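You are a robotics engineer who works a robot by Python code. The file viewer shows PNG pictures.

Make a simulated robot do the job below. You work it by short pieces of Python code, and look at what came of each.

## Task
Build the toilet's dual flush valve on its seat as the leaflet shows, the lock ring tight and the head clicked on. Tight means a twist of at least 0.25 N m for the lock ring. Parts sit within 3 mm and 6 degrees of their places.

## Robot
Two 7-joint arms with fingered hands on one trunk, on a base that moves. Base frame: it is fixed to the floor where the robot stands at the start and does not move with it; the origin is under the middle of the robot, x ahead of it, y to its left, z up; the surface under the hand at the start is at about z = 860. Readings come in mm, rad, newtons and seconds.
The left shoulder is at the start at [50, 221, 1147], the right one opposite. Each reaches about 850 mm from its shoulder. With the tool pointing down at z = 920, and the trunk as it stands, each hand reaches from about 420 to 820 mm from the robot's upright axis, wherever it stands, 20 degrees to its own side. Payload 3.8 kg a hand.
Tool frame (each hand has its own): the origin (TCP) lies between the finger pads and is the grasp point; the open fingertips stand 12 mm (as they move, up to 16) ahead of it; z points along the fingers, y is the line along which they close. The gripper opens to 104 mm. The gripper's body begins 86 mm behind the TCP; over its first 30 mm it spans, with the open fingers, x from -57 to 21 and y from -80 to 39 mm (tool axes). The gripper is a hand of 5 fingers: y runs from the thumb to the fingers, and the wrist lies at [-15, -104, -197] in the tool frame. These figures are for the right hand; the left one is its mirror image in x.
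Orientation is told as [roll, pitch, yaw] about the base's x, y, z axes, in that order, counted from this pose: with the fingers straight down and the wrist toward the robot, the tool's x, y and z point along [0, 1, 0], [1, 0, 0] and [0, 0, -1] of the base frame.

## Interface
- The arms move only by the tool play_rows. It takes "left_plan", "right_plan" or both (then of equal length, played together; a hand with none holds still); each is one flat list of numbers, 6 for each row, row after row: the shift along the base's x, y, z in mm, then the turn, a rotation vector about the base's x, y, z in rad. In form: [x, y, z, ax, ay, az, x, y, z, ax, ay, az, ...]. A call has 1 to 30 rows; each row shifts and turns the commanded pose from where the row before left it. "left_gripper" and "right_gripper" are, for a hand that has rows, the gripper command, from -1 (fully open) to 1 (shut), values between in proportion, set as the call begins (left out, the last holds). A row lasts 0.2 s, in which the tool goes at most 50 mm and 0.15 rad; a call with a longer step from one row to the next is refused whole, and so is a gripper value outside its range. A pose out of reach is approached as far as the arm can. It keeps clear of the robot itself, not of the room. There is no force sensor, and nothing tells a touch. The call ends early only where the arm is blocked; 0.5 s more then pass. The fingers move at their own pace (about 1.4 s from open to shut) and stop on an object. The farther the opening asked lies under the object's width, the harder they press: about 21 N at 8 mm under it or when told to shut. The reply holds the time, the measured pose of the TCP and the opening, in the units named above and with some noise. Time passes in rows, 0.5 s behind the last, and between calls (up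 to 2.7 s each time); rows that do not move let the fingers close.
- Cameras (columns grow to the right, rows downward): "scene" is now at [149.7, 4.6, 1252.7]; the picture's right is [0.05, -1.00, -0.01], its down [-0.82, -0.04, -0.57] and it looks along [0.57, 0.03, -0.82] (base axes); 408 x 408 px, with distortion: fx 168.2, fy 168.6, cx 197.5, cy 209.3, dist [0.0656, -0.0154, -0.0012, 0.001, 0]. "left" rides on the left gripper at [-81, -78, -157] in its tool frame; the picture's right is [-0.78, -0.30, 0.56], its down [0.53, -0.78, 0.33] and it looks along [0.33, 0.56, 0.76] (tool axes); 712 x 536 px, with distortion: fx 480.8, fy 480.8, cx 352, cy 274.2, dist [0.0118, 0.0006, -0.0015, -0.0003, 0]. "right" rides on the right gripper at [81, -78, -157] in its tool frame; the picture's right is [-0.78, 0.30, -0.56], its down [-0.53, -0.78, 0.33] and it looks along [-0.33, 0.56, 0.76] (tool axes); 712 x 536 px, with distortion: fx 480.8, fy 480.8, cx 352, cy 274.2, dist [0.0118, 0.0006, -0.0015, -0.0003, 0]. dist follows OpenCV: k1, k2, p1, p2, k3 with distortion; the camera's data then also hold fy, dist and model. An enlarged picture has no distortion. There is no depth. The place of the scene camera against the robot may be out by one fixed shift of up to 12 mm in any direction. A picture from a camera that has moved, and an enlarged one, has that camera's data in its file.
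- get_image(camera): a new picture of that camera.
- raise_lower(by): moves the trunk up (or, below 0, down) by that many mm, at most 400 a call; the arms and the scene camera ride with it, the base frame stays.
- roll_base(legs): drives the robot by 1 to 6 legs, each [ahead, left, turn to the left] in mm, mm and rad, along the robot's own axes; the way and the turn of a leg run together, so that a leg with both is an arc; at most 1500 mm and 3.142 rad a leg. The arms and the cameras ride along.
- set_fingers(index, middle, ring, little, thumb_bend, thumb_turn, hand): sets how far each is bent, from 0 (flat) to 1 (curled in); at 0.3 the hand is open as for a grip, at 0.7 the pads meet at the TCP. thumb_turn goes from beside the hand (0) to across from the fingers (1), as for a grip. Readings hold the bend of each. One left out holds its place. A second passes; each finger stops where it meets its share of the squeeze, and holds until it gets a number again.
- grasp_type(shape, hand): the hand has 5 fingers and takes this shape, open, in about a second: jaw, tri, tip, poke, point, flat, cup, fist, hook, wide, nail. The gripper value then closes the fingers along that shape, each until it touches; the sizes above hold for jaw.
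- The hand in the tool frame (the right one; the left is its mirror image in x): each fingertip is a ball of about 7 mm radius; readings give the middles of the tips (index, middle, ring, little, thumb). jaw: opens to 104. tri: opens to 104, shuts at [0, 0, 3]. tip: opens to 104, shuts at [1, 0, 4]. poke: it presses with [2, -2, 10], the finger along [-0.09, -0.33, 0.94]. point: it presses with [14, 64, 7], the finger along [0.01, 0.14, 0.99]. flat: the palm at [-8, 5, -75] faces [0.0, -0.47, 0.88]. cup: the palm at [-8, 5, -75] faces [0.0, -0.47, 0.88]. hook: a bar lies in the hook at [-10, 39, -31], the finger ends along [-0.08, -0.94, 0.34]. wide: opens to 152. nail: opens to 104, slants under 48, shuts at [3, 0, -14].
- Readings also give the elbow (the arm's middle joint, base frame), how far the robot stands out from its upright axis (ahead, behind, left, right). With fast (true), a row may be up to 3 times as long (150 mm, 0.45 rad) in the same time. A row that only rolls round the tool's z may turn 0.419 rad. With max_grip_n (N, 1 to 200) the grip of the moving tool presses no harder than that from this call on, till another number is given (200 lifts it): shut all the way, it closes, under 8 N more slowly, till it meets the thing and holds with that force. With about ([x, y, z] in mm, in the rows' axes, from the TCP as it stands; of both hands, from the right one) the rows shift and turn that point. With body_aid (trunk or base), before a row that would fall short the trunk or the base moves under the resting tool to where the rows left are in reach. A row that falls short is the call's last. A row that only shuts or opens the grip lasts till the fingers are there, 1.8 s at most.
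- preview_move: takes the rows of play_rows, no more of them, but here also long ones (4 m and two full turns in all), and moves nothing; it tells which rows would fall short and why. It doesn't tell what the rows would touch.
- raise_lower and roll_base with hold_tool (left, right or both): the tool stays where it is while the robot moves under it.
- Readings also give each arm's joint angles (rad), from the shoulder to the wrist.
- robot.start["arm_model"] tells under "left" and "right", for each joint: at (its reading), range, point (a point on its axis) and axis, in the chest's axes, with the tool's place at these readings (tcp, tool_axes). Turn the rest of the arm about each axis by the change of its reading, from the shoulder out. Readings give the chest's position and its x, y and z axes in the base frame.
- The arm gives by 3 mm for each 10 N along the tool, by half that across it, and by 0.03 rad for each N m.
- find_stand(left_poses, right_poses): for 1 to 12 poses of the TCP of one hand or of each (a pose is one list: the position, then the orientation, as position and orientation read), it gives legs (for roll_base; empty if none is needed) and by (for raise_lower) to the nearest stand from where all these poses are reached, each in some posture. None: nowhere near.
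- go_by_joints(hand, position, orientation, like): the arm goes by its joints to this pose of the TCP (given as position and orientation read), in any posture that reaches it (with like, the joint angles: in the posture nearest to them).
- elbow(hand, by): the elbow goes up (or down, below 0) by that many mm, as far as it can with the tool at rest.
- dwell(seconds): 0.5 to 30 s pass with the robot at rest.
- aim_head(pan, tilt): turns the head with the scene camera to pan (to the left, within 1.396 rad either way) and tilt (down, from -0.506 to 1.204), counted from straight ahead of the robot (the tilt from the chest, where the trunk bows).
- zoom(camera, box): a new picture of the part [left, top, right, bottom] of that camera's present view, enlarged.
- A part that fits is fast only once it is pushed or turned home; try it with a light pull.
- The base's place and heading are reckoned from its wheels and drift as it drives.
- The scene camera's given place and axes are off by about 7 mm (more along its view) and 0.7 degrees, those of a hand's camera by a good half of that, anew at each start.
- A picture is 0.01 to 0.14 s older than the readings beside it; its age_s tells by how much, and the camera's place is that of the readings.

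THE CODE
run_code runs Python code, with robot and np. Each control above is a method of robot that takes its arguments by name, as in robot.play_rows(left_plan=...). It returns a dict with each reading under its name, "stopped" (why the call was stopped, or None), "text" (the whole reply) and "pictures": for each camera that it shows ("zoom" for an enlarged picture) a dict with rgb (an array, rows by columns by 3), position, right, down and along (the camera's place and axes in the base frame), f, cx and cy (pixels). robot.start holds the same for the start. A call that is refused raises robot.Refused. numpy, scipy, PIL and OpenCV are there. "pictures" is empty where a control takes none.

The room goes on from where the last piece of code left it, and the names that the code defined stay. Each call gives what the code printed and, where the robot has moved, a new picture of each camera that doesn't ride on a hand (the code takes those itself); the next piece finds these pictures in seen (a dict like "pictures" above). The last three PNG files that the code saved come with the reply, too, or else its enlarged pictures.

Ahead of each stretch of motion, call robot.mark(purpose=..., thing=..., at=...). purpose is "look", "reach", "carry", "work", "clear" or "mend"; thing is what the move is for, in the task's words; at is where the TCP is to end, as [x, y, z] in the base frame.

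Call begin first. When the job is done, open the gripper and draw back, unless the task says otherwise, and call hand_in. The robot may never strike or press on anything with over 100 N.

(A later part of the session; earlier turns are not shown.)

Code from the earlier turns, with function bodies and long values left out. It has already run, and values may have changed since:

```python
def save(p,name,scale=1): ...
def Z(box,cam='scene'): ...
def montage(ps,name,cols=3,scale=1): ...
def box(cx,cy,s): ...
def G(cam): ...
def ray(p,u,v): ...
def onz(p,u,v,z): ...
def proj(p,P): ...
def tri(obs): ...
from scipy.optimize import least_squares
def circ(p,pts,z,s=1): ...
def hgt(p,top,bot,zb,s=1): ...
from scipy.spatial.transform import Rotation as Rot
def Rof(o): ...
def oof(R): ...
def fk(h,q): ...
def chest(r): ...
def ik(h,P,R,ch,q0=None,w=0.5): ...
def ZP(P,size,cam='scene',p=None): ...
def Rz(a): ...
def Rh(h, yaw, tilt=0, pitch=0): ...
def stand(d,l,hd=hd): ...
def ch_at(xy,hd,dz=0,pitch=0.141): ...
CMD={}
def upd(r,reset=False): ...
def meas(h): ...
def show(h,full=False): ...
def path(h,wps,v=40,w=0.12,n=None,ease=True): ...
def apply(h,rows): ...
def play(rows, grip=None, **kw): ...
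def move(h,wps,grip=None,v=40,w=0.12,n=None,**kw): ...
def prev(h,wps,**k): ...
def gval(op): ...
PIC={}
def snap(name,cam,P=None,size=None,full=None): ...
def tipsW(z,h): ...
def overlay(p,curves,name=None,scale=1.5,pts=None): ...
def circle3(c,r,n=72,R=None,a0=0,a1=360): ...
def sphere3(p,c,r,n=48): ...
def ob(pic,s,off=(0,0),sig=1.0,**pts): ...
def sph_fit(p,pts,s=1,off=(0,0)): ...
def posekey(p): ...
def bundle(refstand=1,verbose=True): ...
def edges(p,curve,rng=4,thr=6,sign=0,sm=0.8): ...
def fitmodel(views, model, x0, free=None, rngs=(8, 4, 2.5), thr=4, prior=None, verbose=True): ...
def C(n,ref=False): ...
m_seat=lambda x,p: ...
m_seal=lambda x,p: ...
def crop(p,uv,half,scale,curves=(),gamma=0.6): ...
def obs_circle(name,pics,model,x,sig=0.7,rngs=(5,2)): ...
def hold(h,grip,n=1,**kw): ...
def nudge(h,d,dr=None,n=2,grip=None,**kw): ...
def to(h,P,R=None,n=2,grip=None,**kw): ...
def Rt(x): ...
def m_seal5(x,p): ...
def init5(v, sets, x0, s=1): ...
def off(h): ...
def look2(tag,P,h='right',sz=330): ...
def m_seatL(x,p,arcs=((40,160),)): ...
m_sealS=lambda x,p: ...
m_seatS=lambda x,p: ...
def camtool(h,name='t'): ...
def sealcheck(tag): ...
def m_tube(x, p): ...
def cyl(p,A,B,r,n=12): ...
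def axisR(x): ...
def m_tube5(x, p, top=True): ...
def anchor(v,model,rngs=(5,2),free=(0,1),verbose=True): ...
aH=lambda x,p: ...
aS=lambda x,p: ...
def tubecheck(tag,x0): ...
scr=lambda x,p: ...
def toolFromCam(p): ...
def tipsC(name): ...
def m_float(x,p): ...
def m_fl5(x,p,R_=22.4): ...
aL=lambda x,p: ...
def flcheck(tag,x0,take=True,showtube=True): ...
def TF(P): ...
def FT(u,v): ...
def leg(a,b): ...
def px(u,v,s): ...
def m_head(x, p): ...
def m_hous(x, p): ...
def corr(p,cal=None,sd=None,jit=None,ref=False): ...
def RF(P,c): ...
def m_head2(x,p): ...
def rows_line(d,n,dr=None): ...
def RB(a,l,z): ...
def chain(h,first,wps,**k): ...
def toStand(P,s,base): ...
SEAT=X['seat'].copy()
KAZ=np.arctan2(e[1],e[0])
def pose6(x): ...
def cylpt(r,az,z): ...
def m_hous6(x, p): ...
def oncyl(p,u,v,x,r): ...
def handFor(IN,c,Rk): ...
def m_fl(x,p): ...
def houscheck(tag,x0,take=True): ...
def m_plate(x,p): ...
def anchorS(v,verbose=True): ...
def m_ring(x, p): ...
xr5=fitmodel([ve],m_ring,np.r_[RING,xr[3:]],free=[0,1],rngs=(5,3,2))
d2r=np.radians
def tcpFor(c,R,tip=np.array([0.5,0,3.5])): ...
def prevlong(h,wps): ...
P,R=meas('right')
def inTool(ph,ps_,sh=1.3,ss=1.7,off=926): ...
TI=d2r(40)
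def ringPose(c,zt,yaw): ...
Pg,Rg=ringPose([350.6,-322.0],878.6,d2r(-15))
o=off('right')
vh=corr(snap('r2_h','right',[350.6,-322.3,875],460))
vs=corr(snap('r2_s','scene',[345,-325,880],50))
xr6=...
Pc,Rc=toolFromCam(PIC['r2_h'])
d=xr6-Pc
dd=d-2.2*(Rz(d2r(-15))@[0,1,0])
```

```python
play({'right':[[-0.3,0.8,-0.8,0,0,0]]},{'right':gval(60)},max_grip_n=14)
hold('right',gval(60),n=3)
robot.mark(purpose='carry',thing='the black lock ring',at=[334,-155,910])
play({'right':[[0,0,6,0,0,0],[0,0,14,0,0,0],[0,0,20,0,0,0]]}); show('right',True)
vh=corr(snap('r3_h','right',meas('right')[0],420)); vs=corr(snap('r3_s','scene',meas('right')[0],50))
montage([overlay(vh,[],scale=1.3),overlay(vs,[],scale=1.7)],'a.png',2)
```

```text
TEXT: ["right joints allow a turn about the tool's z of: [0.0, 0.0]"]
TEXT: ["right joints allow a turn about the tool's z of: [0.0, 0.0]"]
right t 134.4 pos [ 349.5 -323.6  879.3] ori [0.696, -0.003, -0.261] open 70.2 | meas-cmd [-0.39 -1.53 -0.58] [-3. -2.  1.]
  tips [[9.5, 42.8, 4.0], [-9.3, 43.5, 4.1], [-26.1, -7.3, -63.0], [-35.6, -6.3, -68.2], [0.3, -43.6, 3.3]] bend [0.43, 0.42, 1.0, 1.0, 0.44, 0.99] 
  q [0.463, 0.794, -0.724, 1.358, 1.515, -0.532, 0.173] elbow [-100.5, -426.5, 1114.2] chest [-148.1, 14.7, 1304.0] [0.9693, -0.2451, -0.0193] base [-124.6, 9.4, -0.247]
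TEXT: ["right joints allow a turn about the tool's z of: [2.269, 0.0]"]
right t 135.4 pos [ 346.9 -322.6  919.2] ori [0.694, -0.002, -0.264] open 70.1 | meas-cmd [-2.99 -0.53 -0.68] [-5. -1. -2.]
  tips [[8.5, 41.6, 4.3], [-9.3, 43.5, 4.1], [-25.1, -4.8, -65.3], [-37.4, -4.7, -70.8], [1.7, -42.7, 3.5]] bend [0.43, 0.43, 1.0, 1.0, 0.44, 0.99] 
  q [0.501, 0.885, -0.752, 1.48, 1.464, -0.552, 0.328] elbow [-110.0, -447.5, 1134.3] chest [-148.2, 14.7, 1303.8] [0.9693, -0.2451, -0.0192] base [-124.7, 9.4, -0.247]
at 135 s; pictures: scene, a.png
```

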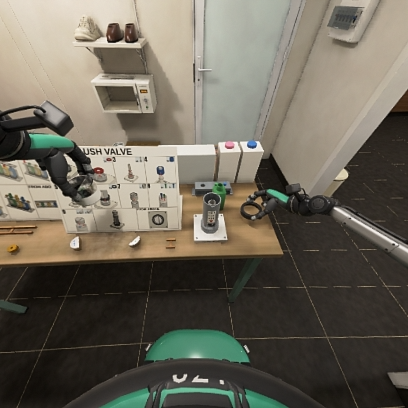

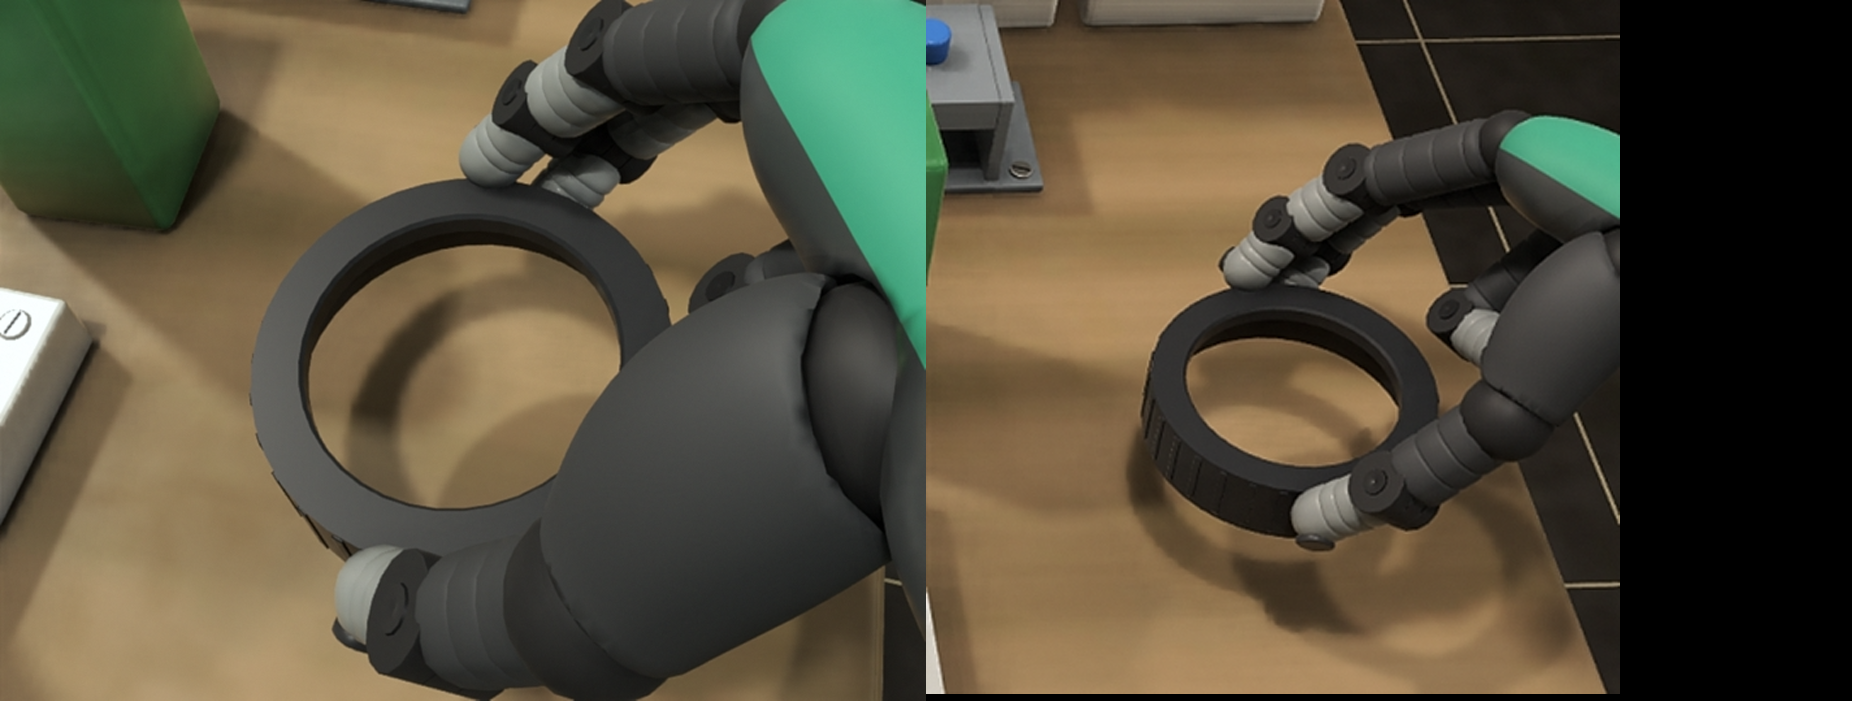

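```python
RG=dict(Ro=38.7,Ri=29.6,H=19.0)
def m_ring5(x,p):
    R=axisR(x[3:5]); c=np.array(x[:3]); a=R[:,2]; o=np.array(p['position']); az=np.degrees(np.arctan2(o[1]-x[1],o[0]-x[0]))
    Ro=x[5] if len(x)>5 else RG['Ro']; Ri=x[6] if len(x)>5 else RG['Ri']
    if p['cam']=='scene':
        return [circle3(c,Ri,40,R,a0=az-95,a1=az+70),circle3(c,Ro,40,R,a0=az+110,a1=az+260),circle3(c-a*RG['H'],Ro+0.3,24,R,a0=az-75,a1=az+5)]
    return [circle3(c,Ri,50,R,a0=az+150,a1=az+340),circle3(c,Ro,50,R,a0=az+130,a1=az+270)]
P,R=meas('right'); x0=np.r_[P+[0.3,2.2,0],0,0,38.7,29.6]
x=fitmodel([vh,vs],m_ring5,x0,rngs=(7,4,2)); print(np.degrees(x[3:5]))
montage([overlay(vh,m_ring5(x,vh),scale=1.3),overlay(vs,m_ring5(x,vs),scale=1.7)],'a.png',2)
RG['Ro'],RG['Ri']=x[5:7]
RIN=(R.T@(x[:3]-P),R.T@axisR(x[3:5])); print(RIN[0])
v=C('E_s_hous1')
xH=fitmodel([v],m_hous6,np.r_[SEAT[:2],905.6,0,0,KAZ],free=[0,1,2],rngs=(4,2)); print(xH[:3]-SEAT)
```

```text
fit [ 348.39 -319.65  920.39   -0.04    0.     38.47   28.71] n 176 med 0.29
[-2.3   0.28]
[3.25 0.67 1.15]
fit [ 335.89 -152.85  904.57    0.      0.      2.94] n 99 med 0.12
[1.62 0.22 3.46]
at 135 s; pictures: a.png
```

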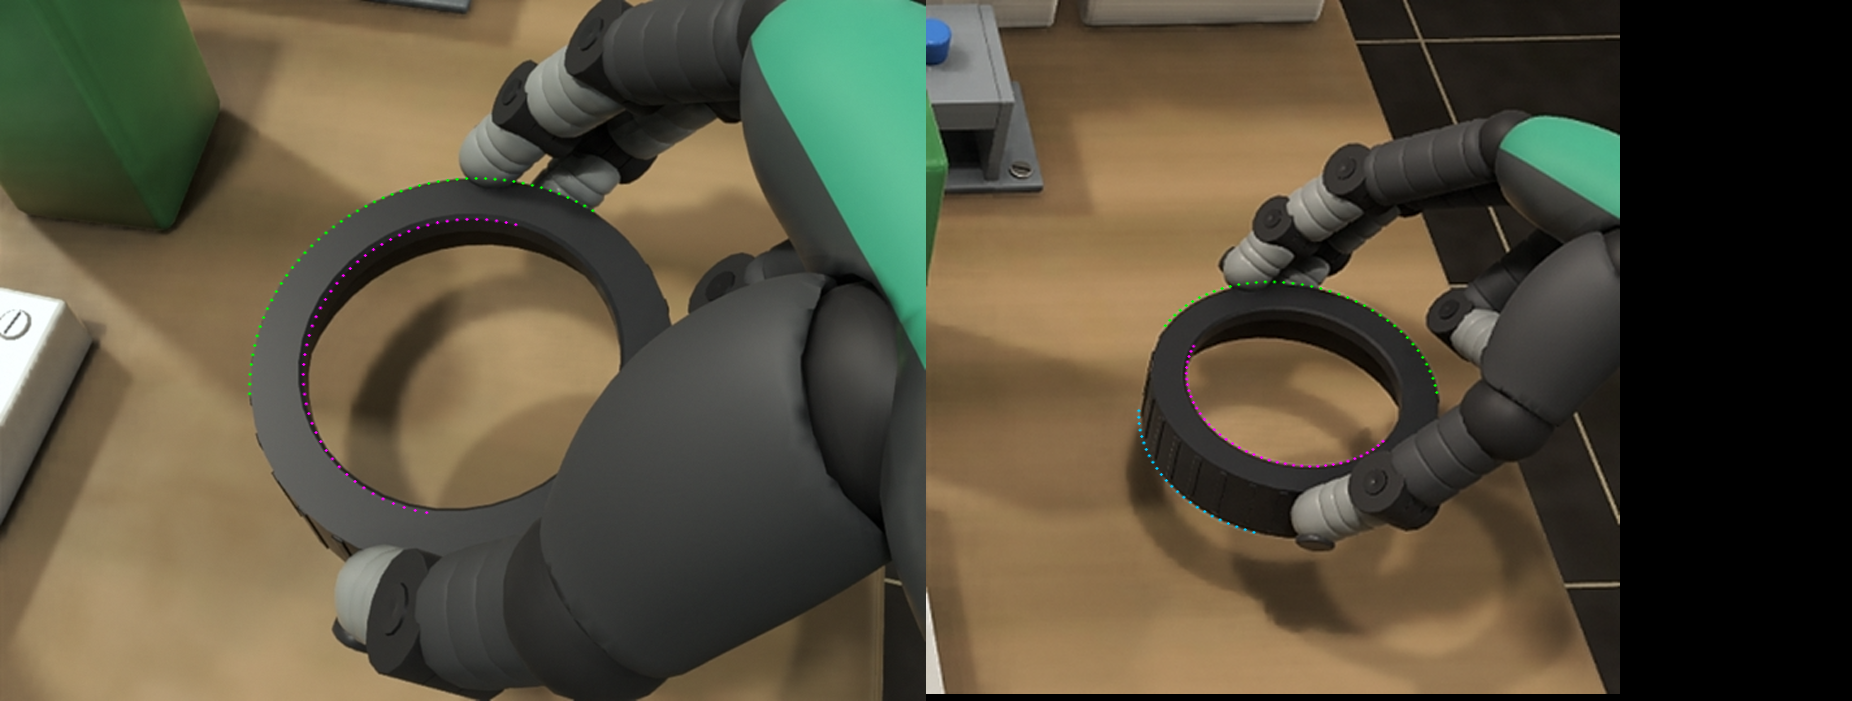

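```python
RG['Ro'],RG['Ri']=38.5,29.3
Rt_=Rot.from_rotvec([0.025,0,0]).as_matrix()@CMD['right'][1]
Pt=np.r_[SEAT[:2],1053]-Rt_@RIN[0]-np.array([-1.5,-0.5,-1])
move('right',[([345,-305,1010],None),([340,-240,1062],Rt_),(Pt+[0,0,3],None)],v=35); show('right',True)
HT=np.r_[SEAT[:2],1027.4]
def m_htop(x,p):
    o=np.array(p['position']); az=np.degrees(np.arctan2(o[1]-x[1],o[0]-x[0])); c=np.array(x[:3])
    return [circle3(c,25.6,48),circle3(c,28.1,48)]+cyl(p,c-[0,0,25],c-[0,0,85],28.1,12)
vh=corr(snap('r4_h','right',HT+[0,0,0],460)); vs=corr(snap('r4_s','scene',HT+[0,0,-10],68))
P,R=meas('right'); x0=np.r_[P+R@RIN[0],-0.015,0]
montage([overlay(vh,m_ring5(x0,vh)+m_htop(HT,vh),scale=1.3),overlay(vs,m_ring5(x0,vs)+m_htop(HT,vs),scale=1.7)],'a.png',2)
```

```text
TEXT: ["right joints allow a turn about the tool's z of: [2.269, -0.524]"]
right t 137.9 pos [ 334.4 -157.4 1053.8] ori [0.718, 0.003, -0.259] open 67.7 | meas-cmd [ 0.12 -1.91 -1.92] [-5. -2.  3.]
right t 137.9 pos [ 334.4 -157.4 1053.8] ori [0.718, 0.003, -0.259] open 67.7 | meas-cmd [ 0.12 -1.91 -1.92] [-5. -2.  3.]
  tips [[7.9, 36.9, 3.6], [-9.3, 43.8, 3.3], [-25.1, -4.8, -65.3], [-37.4, -4.7, -70.8], [0.4, -41.4, 2.9]] bend [0.47, 0.41, 1.0, 1.0, 0.44, 0.99] 
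  q [0.63, 0.82, -0.799, 2.011, 0.833, -0.874, 1.192] elbow [-75.5, -439.0, 1138.2] chest [-148.1, 14.5, 1303.8] [0.9693, -0.2451, -0.0194] base [-124.7, 9.3, -0.247]
at 138 s; pictures: scene, a.png
```

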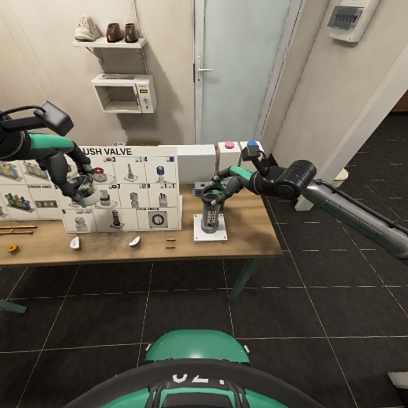

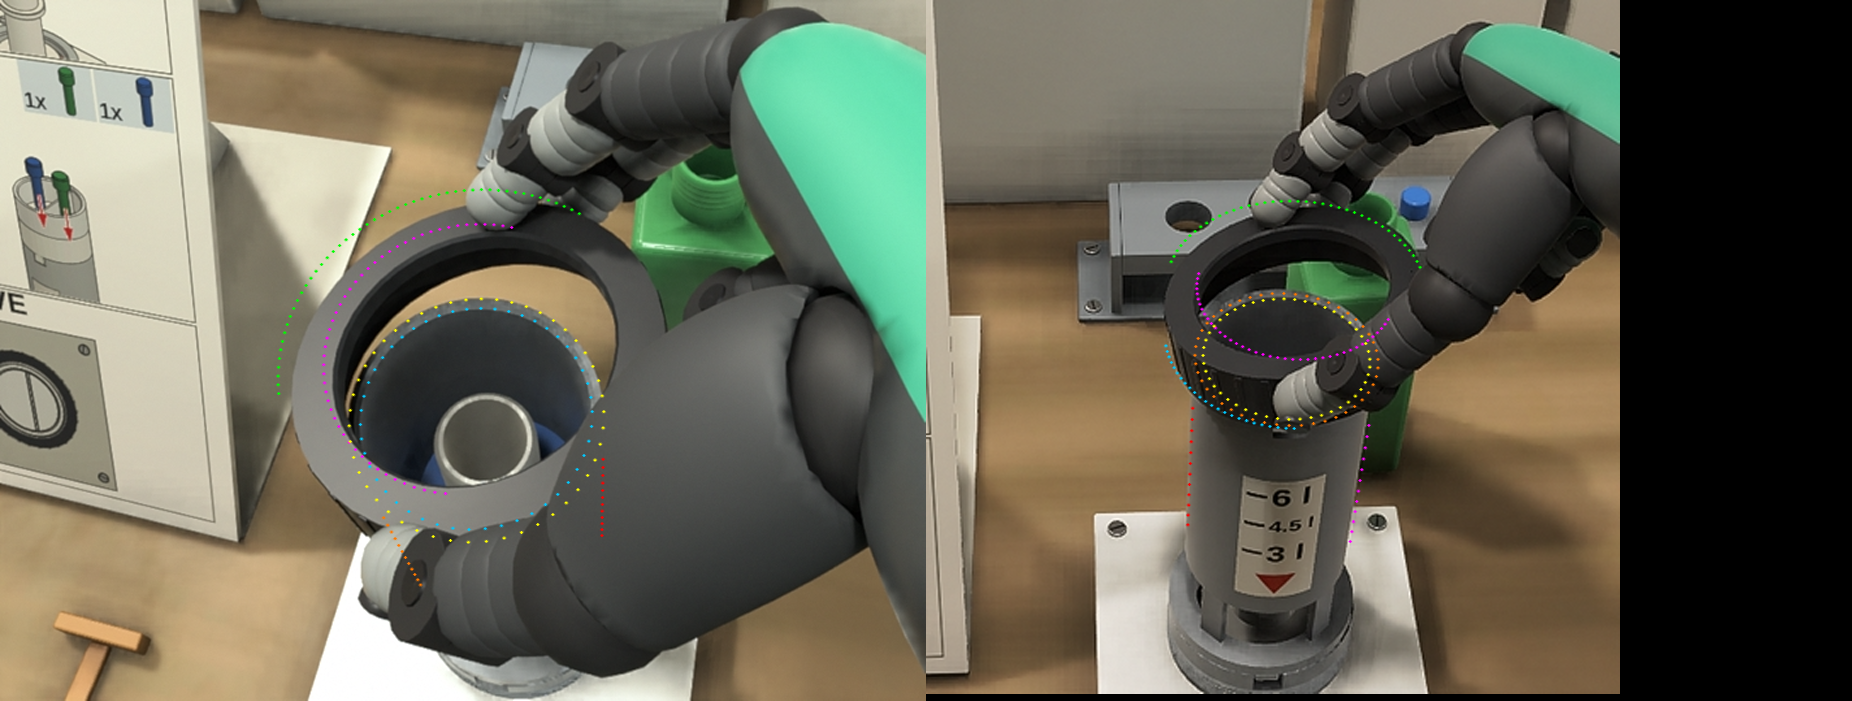

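```python
def init5m(items,x0):
    # items: (view, scale, offset, radius, dz, pts)
    def f(x):
        R=axisR(x[3:5]); r=[]
        for v,s,o_,rad,dz,pts in items:
            c=x[:3]+R[:,2]*dz
            for u,w in pts:
                o,d=ray(v,*px(u-o_,w,s)); t=((c-o)@R[:,2])/(d@R[:,2]); r.append(np.linalg.norm(o+t*d-c)-rad)
        return np.r_[r,0.01*x[3:5]]
    q=least_squares(f,x0); print('init',q.x,np.abs(q.fun).max().round(2)); return q.x
x=init5m([(vh,1.3,0,38.5,0,[(293,400),(320,305),(400,232),(560,207),(640,255),(665,320)]),(vh,1.3,0,29.3,0,[(332,385),(370,290),(450,240),(540,232),(615,300),(380,472),(450,487),(540,460)]),
  (vs,1.7,926,38.5,0,[(1166,300),(1200,240),(1330,203),(1400,230)]),(vs,1.7,926,29.3,0,[(1200,300),(1230,345),(1280,352),(1350,335)])],x0)
print(np.degrees(x[3:]))
x=fitmodel([vh,vs],m_ring5,x,rngs=(4,2)); print(np.degrees(x[3:5]),x[:3]-HT)
ht=fitmodel([vh],lambda x,p:[circle3(x,28.1,30,a0=-60,a1=100),circle3(x,25.6,30,a0=-60,a1=100)],HT,free=[0,1],rngs=(3,2))
ht2=fitmodel([vs],lambda x,p:[circle3(x,28.1,30,a0=-40,a1=40)]+cyl(p,x-[0,0,25],x-[0,0,85],28.1,12),HT,free=[0,1],rngs=(3,2)); print(ht-HT,ht2-HT)
montage([overlay(vh,m_ring5(x,vh),scale=1.3),overlay(vs,m_ring5(x,vs),scale=1.7)],'a.png',2)
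c=x[:3]; Rr=axisR(x[3:5]); print('tips in ring frame',(tipsC('r4_h')[[0,1,4]]-c)@Rr)
low=circle3(c-Rr[:,2]*19,38.5,36,Rr); print('lowest',low[:,2].min())
```

```text
init [ 336.34 -154.87 1055.04   -0.18    0.11] 1.87
[-10.59   6.53]
fit [ 337.41 -154.06 1053.     -0.2     0.12] n 164 med 0.31
[-11.6   6.7] [ 3.15 -0.99 25.6 ]
fit [ 334.01 -152.9  1027.4 ] n 59 med 0.44
code31:9: RuntimeWarning: invalid value encountered in sqrt
  return [np.linspace(A,B,n)+w*r*r/D+sg*e*r*np.sqrt(1-r*r/D/D) for sg in(1,-1)]
fit [ 332.57 -151.89 1027.4 ] n 51 med 0.63
[-0.25  0.17  0.  ] [-1.7   1.18  0.  ]
tips in ring frame [[ 32.7   -6.76   5.82]
 [ 37.37 -18.74  -7.53]
 [-43.72   8.95  -4.21]]
lowest 1025.5948107158604
at 138 s; pictures: a.png
```

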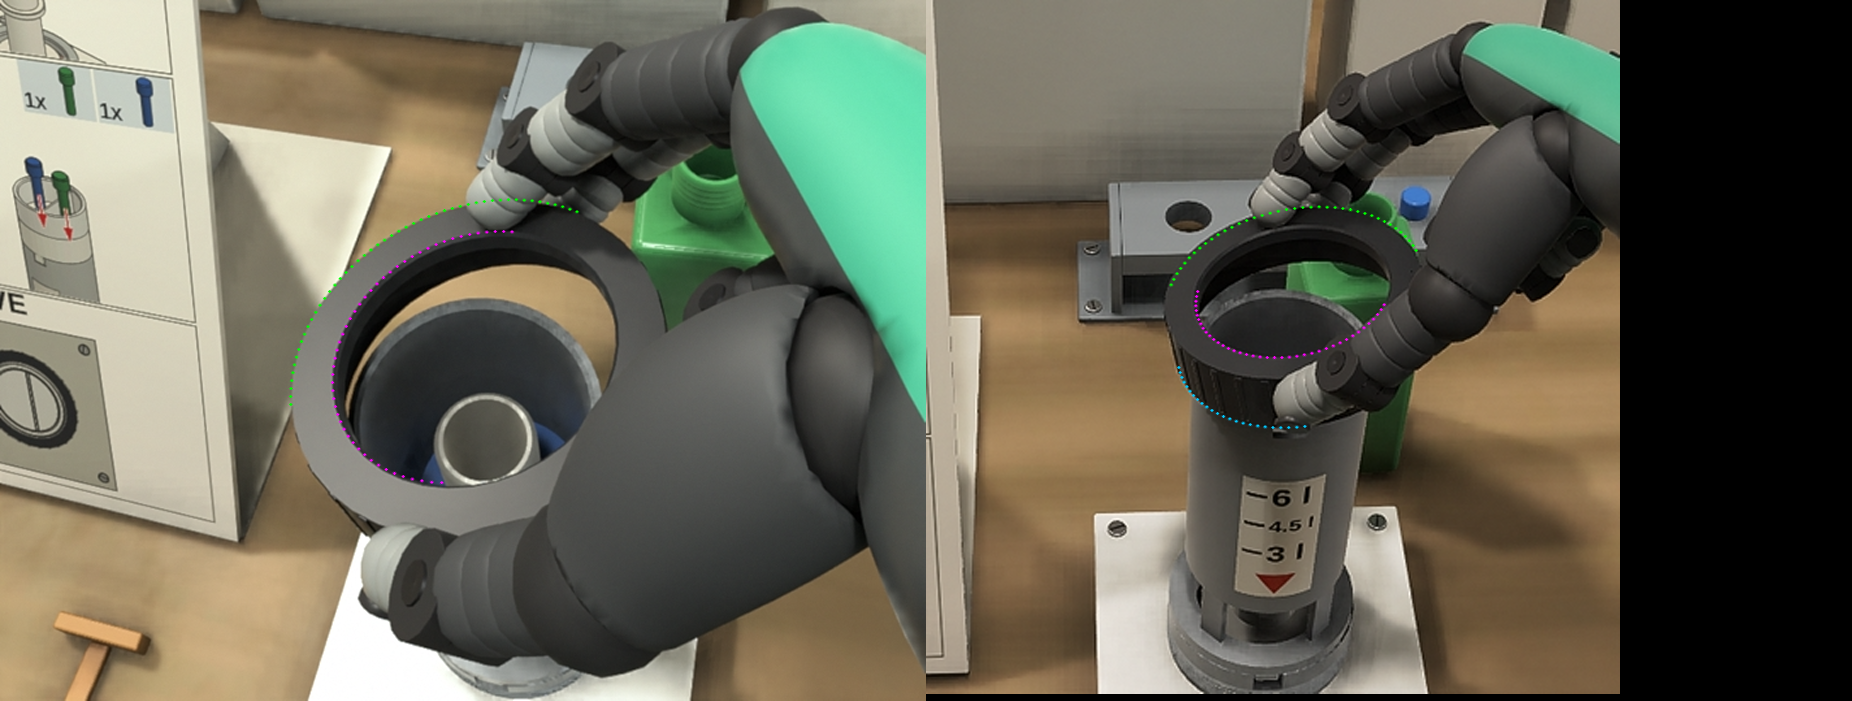

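```python
robot.mark(purpose='mend',thing='the black lock ring',at=[334,-156,1042])
def rigid(h,c0,c1,rv,n,Pm=None):
    # rows that turn by rv about the carried point c0 while it goes to c1
    P0=meas(h)[0] if Pm is None else Pm; rows=[]; prevP=P0; rv=np.array(rv,float)
    for k in range(1,n+1):
        s=k/n; Pk=np.array(c0)+(np.array(c1)-np.array(c0))*s+Rot.from_rotvec(rv*s).apply(P0-np.array(c0))
        rows.append(np.r_[Pk-prevP,rv/n]); prevP=Pk
    return np.array(rows)
r1=rigid('right',x[:3],np.r_[HT[:2],1050],[-x[3],-x[4],0],3)
play({'right':np.r_[r1,[[0,0,-4,0,0,0],[0,0,-4,0,0,0]]]}); show('right',True)
def ringcheck(tag,x0,zc=None,rngs=(8,4,2)):
    c=np.r_[HT[:2],x0[2]-8]
    vh=corr(snap(tag+'_h','right',c,460)); vs=corr(snap(tag+'_s','scene',c-[0,0,10],68))
    x=fitmodel([vh,vs],m_ring5,x0,rngs=rngs); print('ring-axis',x[:2]-HT[:2],'top',x[2].round(1),'tilt',np.degrees(x[3:5]))
    montage([overlay(vh,m_ring5(x,vh),scale=1.3),overlay(vs,m_ring5(x,vs),scale=1.7)],'a.png',2)
    print('tips in ring frame',((tipsC(tag+'_h')[[0,1,4]]-x[:3])@axisR(x[3:5])).round(1).tolist())
    return x,vh,vs
x,vh,vs=ringcheck('r5',np.r_[HT[:2],1042,0,0])
```

```text
TEXT: ["right joints allow a turn about the tool's z of: [2.443, -0.175]"]
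right t 139.4 pos [ 330.3 -154.8 1041.7] ori [0.944, -0.052, -0.262] open 67.8 | meas-cmd [-0.8  -0.24 -1.98] [-4.  3.  5.]
  tips [[7.9, 36.9, 3.6], [-9.3, 43.8, 3.3], [-25.1, -4.8, -65.3], [-37.4, -4.7, -70.8], [0.6, -41.0, 3.9]] bend [0.47, 0.41, 1.0, 1.0, 0.44, 0.99] 
  q [0.469, 0.864, -0.757, 1.977, 0.911, -0.541, 1.134] elbow [-112.1, -440.2, 1129.3] chest [-148.0, 14.7, 1303.8] [0.9693, -0.2451, -0.0194] base [-124.6, 9.4, -0.247]
fit [ 334.16 -151.61 1043.1     0.04   -0.04] n 132 med 0.32
ring-axis [-0.1   1.46] top 1043.1 tilt [ 2.46 -2.2 ]
tips in ring frame [[34.4, -5.1, 5.3], [38.5, -17.6, -7.8], [-41.8, 10.8, -2.5]]
at 139 s; pictures: scene, a.png
```

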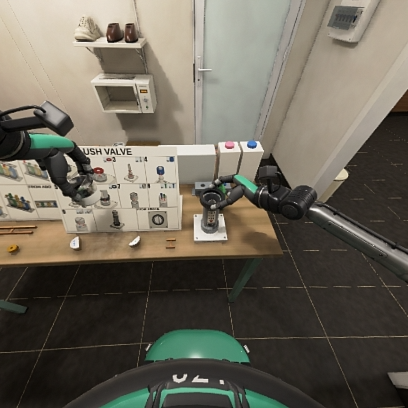

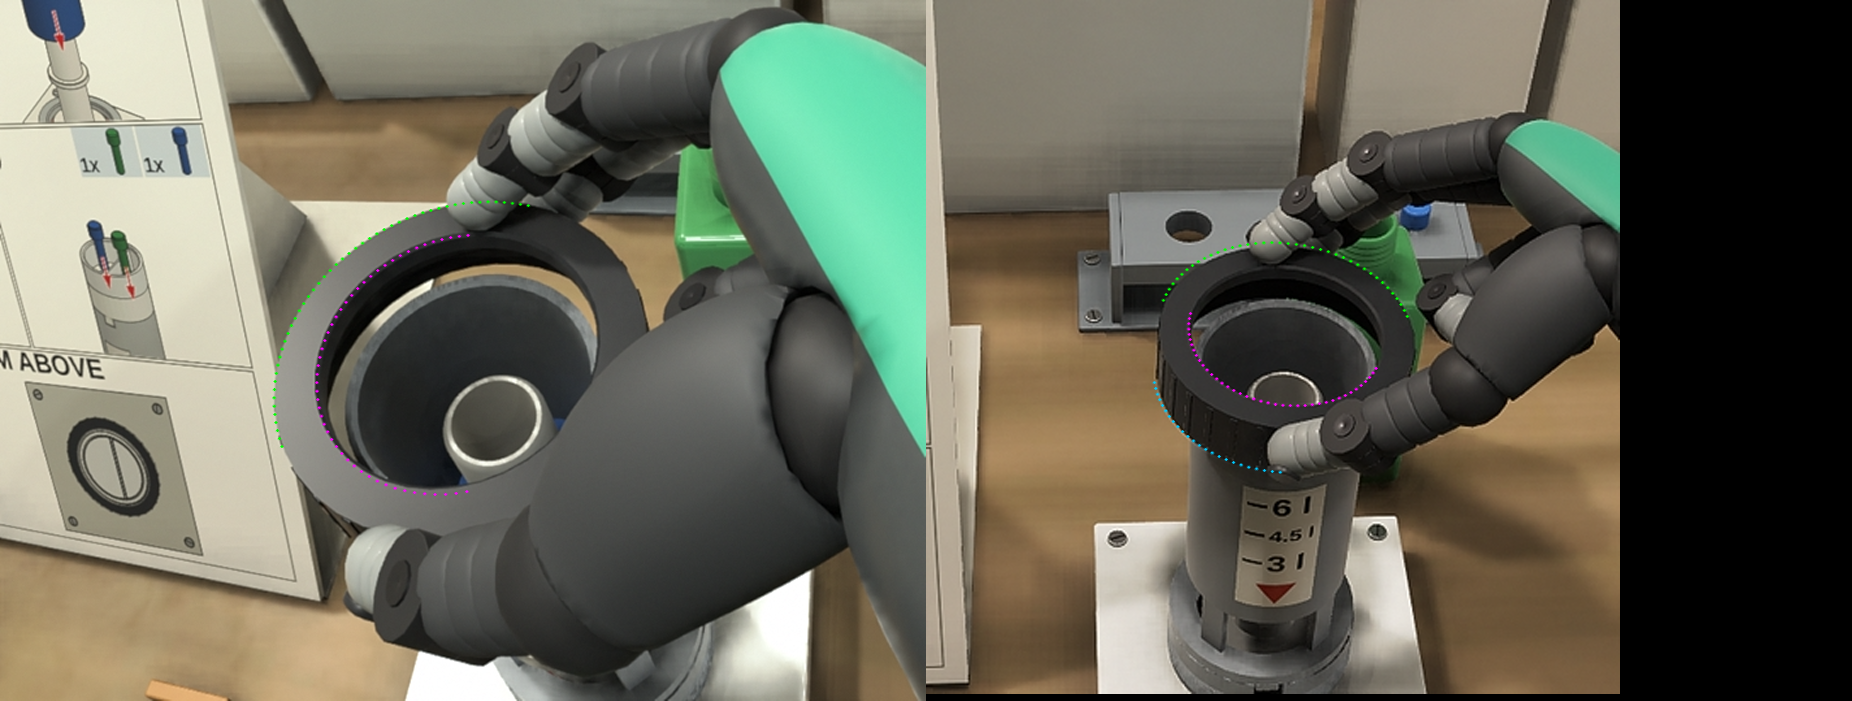

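```python
r=upd(robot.set_fingers(index=0.40,middle=0.49,thumb_bend=0.49,hand='right')); show('right',True)
x,vh,vs=ringcheck('r6',x)
```

```text
right t 140.3 pos [ 330.3 -154.8 1041.9] ori [0.944, -0.052, -0.262] open 72.7 | meas-cmd [-0.8  -0.24 -1.78] [-4.  3.  5.]
  tips [[9.4, 46.0, 3.9], [-12.2, 45.5, 4.6], [-25.1, -4.8, -65.3], [-37.4, -4.7, -70.8], [0.6, -41.0, 3.9]] bend [0.39, 0.41, 1.0, 1.0, 0.46, 0.99] 
  q [0.469, 0.864, -0.757, 1.977, 0.911, -0.541, 1.134] elbow [-112.1, -440.2, 1129.3] chest [-148.0, 14.6, 1303.8] [0.9693, -0.2451, -0.0194] base [-124.6, 9.4, -0.247]
fit [ 334.99 -152.93 1043.08    0.13   -0.03] n 162 med 0.56
ring-axis [0.72 0.14] top 1043.1 tilt [ 7.22 -1.56]
tips in ring frame [[42.7, -4.4, 7.5], [39.5, -18.3, -8.7], [-42.5, 11.8, -3.8]]
at 140 s; pictures: scene, a.png
```

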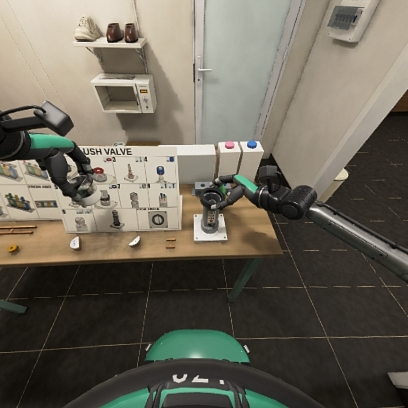

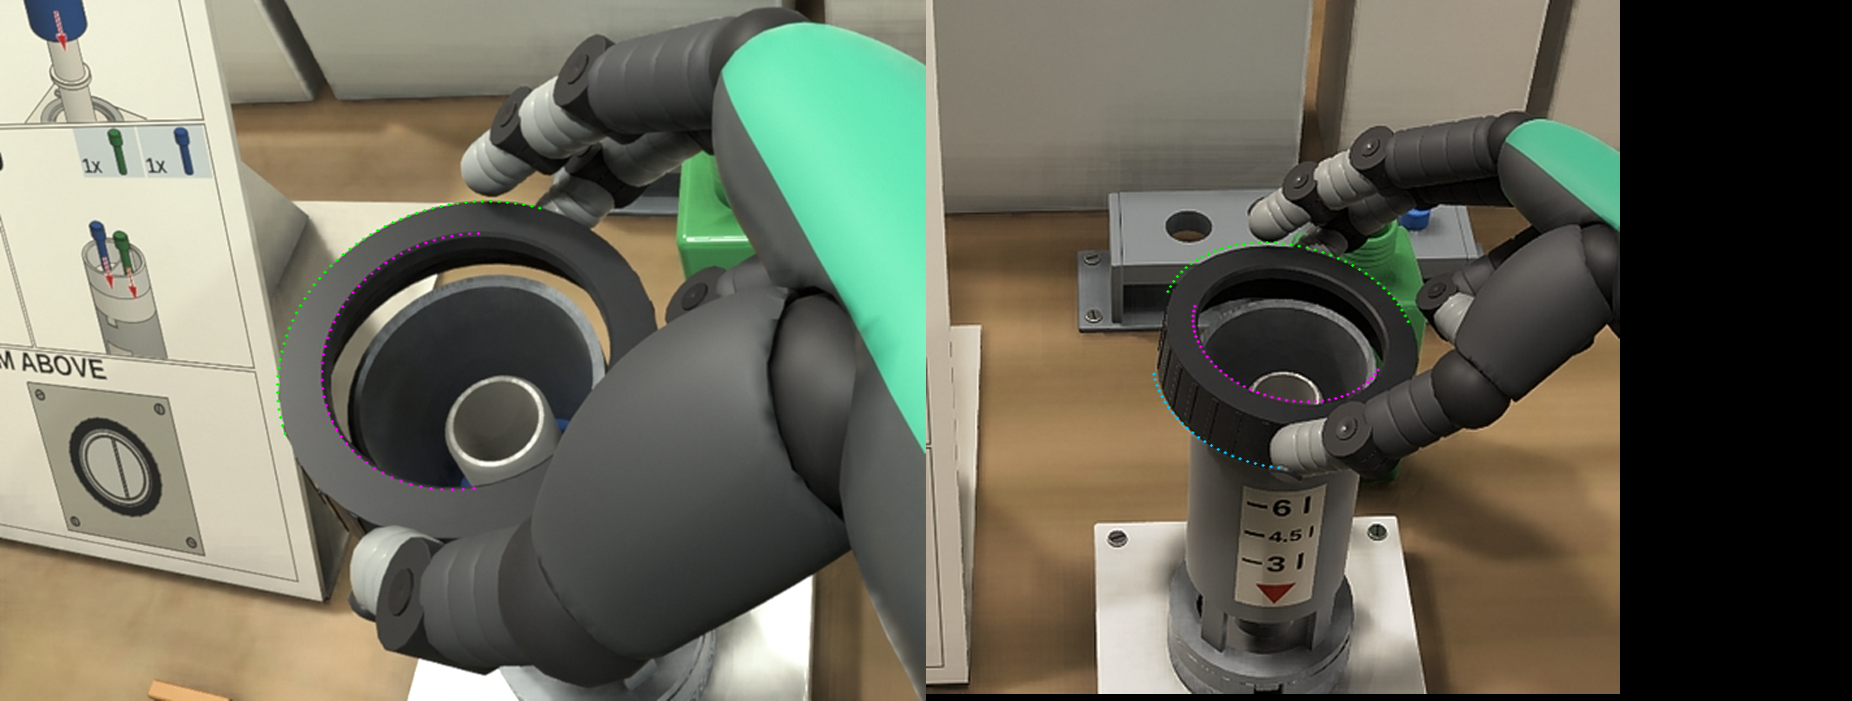

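```python
robot.mark(purpose='carry',thing='the black lock ring',at=[332,-156,912])
r1=rigid('right',x[:3],np.r_[HT[:2],1034.5],[-x[3]*0.9,-x[4]*0.9,0],3)
play({'right':r1}); show('right',True)
x,vh,vs=ringcheck('r7',np.r_[HT[:2],1034.5,0,0])
def houstop(vh,vs):
    a=fitmodel([vh],lambda x,p:[circle3(x,25.6,30,a0=-70,a1=100)],HT,free=[0,1],rngs=(4,2),verbose=False)
    b=fitmodel([vs],lambda x,p:[circle3(x,25.6,30,a0=-70,a1=50)],HT,free=[0,1],rngs=(3,2),verbose=False); print('housing top seen',a-HT,b-HT)
houstop(vh,vs)
```

```text
TEXT: ["right joints allow a turn about the tool's z of: [2.443, -0.349]"]
right t 141.4 pos [ 330.5 -154.7 1032.9] ori [0.831, -0.061, -0.262] open 72.8 | meas-cmd [ 0.15  0.11 -2.54] [-2. -1. -2.]
  tips [[9.4, 46.0, 3.9], [-14.0, 45.7, 4.0], [-25.1, -4.8, -65.3], [-37.4, -4.7, -70.8], [0.6, -41.0, 3.9]] bend [0.4, 0.41, 1.0, 1.0, 0.46, 0.99] 
  q [0.487, 0.843, -0.763, 2.002, 0.796, -0.656, 1.169] elbow [-105.2, -436.8, 1126.0] chest [-148.2, 14.7, 1303.8] [0.9693, -0.2451, -0.0193] base [-124.6, 9.4, -0.247]
fit [ 332.73 -155.28 1034.77    0.07   -0.01] n 172 med 0.34
ring-axis [-1.53 -2.21] top 1034.8 tilt [ 3.93 -0.41]
tips in ring frame [[43.1, -3.6, 6.3], [39.6, -20.1, -9.9], [-42.0, 12.3, -5.8]]
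housing top seen [0.27 1.73 0.  ] [0.92 0.51 0.  ]
at 141 s; pictures: scene, a.png
```

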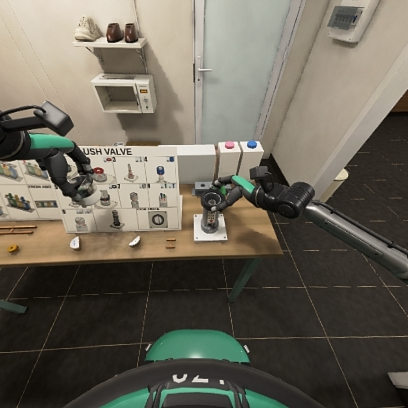

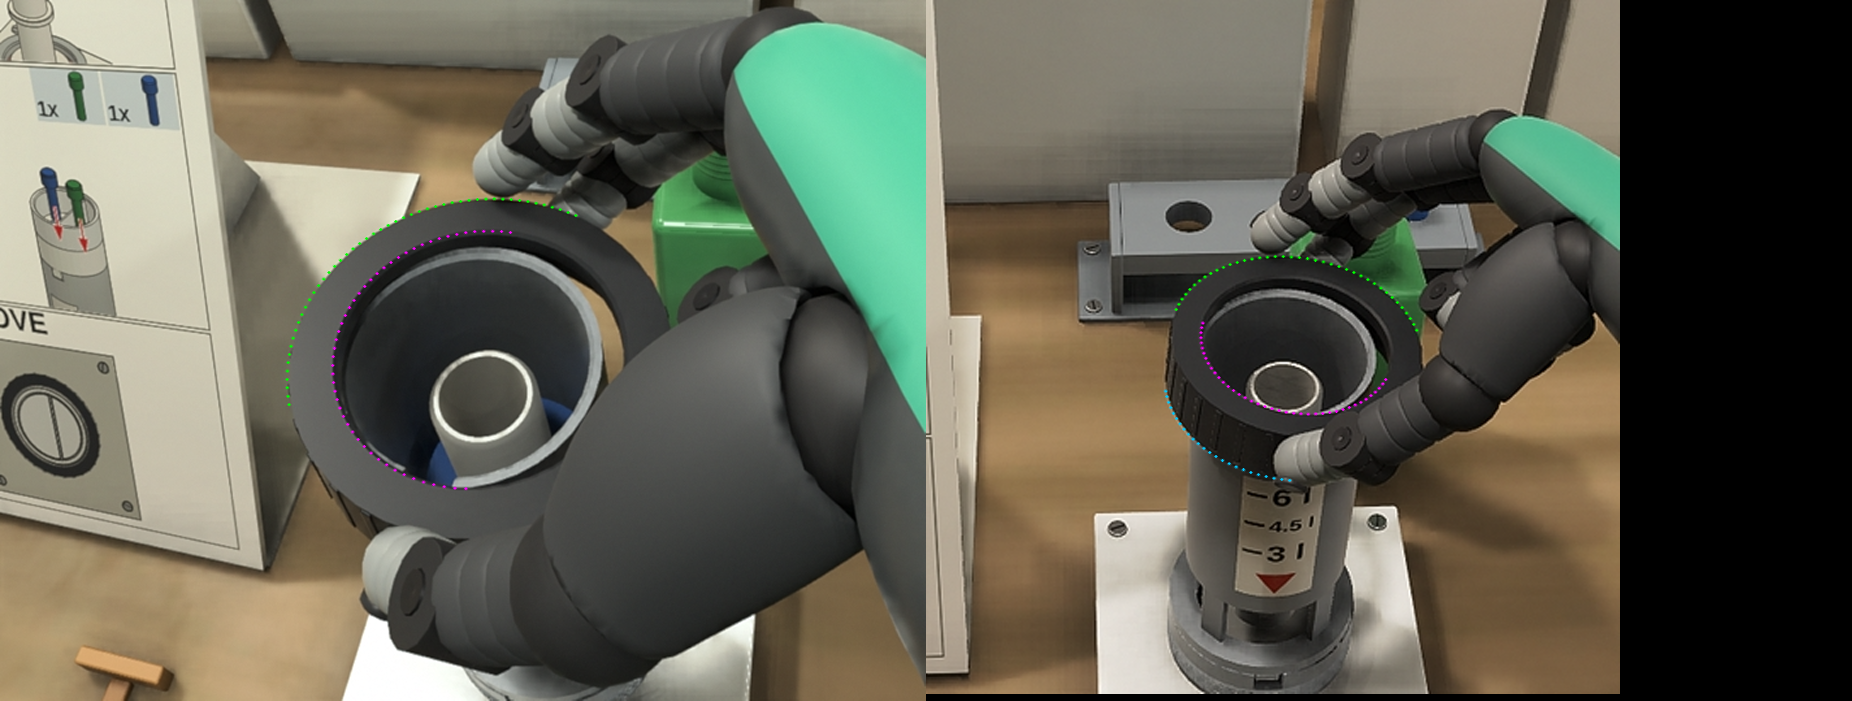

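```python
r1=rigid('right',x[:3],x[:3]+[1.9,2.9,-0.5],[-x[3]*0.9,-x[4]*0.9,0],2)
play({'right':np.r_[r1,[[0,0,-2,0,0,0],[0,0,-3,0,0,0],[0,0,-4,0,0,0],[0,0,-5,0,0,0]]]}); show('right',True)
x,vh,vs=ringcheck('r8',np.r_[HT[:2],1020.5,0,0])
houstop(vh,vs)
```

```text
TEXT: ["right joints allow a turn about the tool's z of: [2.443, -0.349]"]
right t 143.2 pos [ 332.6 -152.5 1018.8] ori [0.766, -0.069, -0.257] open 72.8 | meas-cmd [ 0.36 -0.47 -2.12] [-5.  1. -1.]
  tips [[9.4, 46.0, 3.9], [-14.0, 45.7, 4.0], [-25.1, -4.8, -65.3], [-37.4, -4.7, -70.8], [0.6, -41.0, 3.9]] bend [0.4, 0.41, 1.0, 1.0, 0.46, 0.99] 
  q [0.494, 0.808, -0.785, 1.986, 0.721, -0.7, 1.168] elbow [-99.1, -428.7, 1121.1] chest [-148.0, 14.6, 1303.8] [0.9693, -0.2451, -0.0194] base [-124.7, 9.3, -0.247]
fit [ 333.49 -151.99 1019.71    0.02    0.01] n 116 med 0.58
ring-axis [-0.77  1.08] top 1019.7 tilt [1.22 0.81]
tips in ring frame [[44.1, -2.8, 8.0], [40.8, -19.6, -8.0], [-40.8, 12.9, -5.7]]
housing top seen [1.6  2.37 0.  ] [1.79 0.62 0.  ]
at 143 s; pictures: scene, a.png
```

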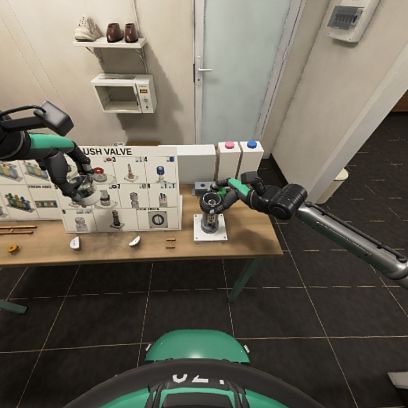

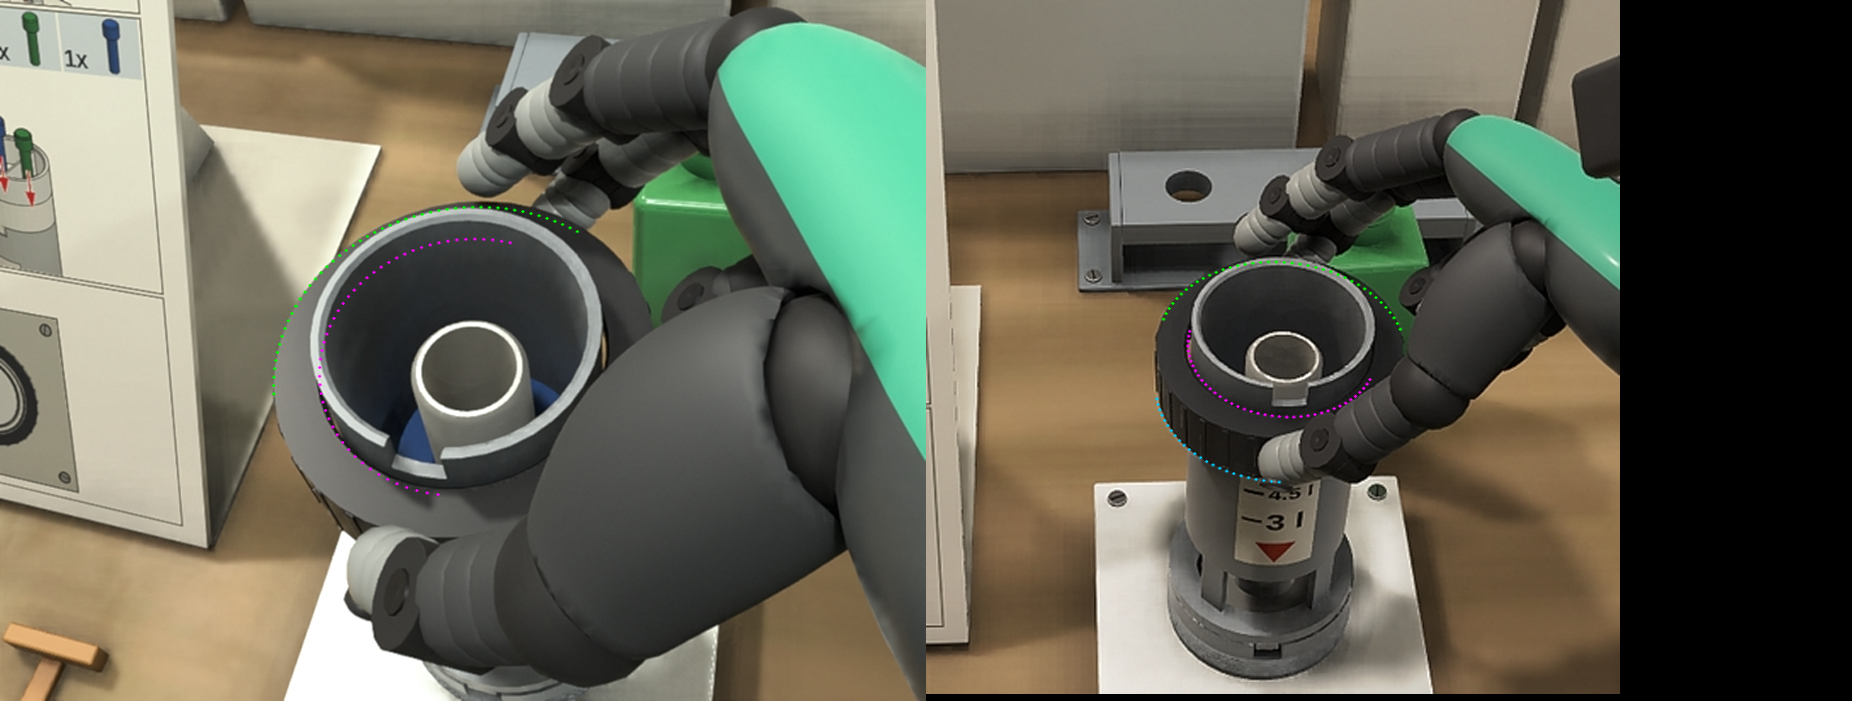

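```python
play({'right':[[-0.6,-0.3,-8,0,0,0],[-0.2,0,-14,0,0,0],[0,0,-16,0,0,0],[0,0,-16,0,0,0],[0,0,-16,0,0,0],[0,0,-13,0,0,0],[0,0,-8,0,0,0]]}); show('right',True)
def m_ringL(x,p):
    R=axisR(x[3:5]); c=np.array(x[:3]); a=R[:,2]; o=np.array(p['position']); az=np.degrees(np.arctan2(o[1]-x[1],o[0]-x[0]))
    if p['cam']=='scene':
        return [circle3(c,29.3,30,R,a0=az-80,a1=az+30),circle3(c,38.5,40,R,a0=az-130,a1=az-10),circle3(c-a*RG['H'],38.8,24,R,a0=az-80,a1=az+5)]
    return [circle3(c,38.5,50,R,a0=az-150,a1=az-60)]
c=np.r_[HT[:2],940]
vh=corr(snap('r9_h','right',c,520)); vs=corr(snap('r9_s','scene',c,68))
P,R=meas('right'); x0=np.r_[HT[:2],P[2]+1.5,0,0]
montage([overlay(vh,m_ringL(x0,vh),scale=1.3),overlay(vs,m_ringL(x0,vs)+m_htop(HT,vs)[:2],scale=1.7)],'a.png',2)
```

```text
TEXT: ["right joints allow a turn about the tool's z of: [2.793, -0.349]"]
right t 145.1 pos [ 330.9 -151.7  928.3] ori [0.766, -0.069, -0.257] open 72.8 | meas-cmd [-0.54  0.63 -1.62] [-5.  1. -1.]
  tips [[9.4, 46.0, 3.9], [-14.0, 45.7, 4.0], [-25.1, -4.8, -65.3], [-37.4, -4.7, -70.8], [0.6, -41.0, 3.9]] bend [0.4, 0.41, 1.0, 1.0, 0.46, 0.99] 
  q [0.405, 0.747, -0.867, 1.799, 0.635, -0.49, 1.114] elbow [-106.1, -410.3, 1096.8] chest [-148.0, 14.6, 1303.7] [0.9693, -0.2451, -0.0195] base [-124.6, 9.3, -0.247]
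at 145 s; pictures: scene, a.png
```

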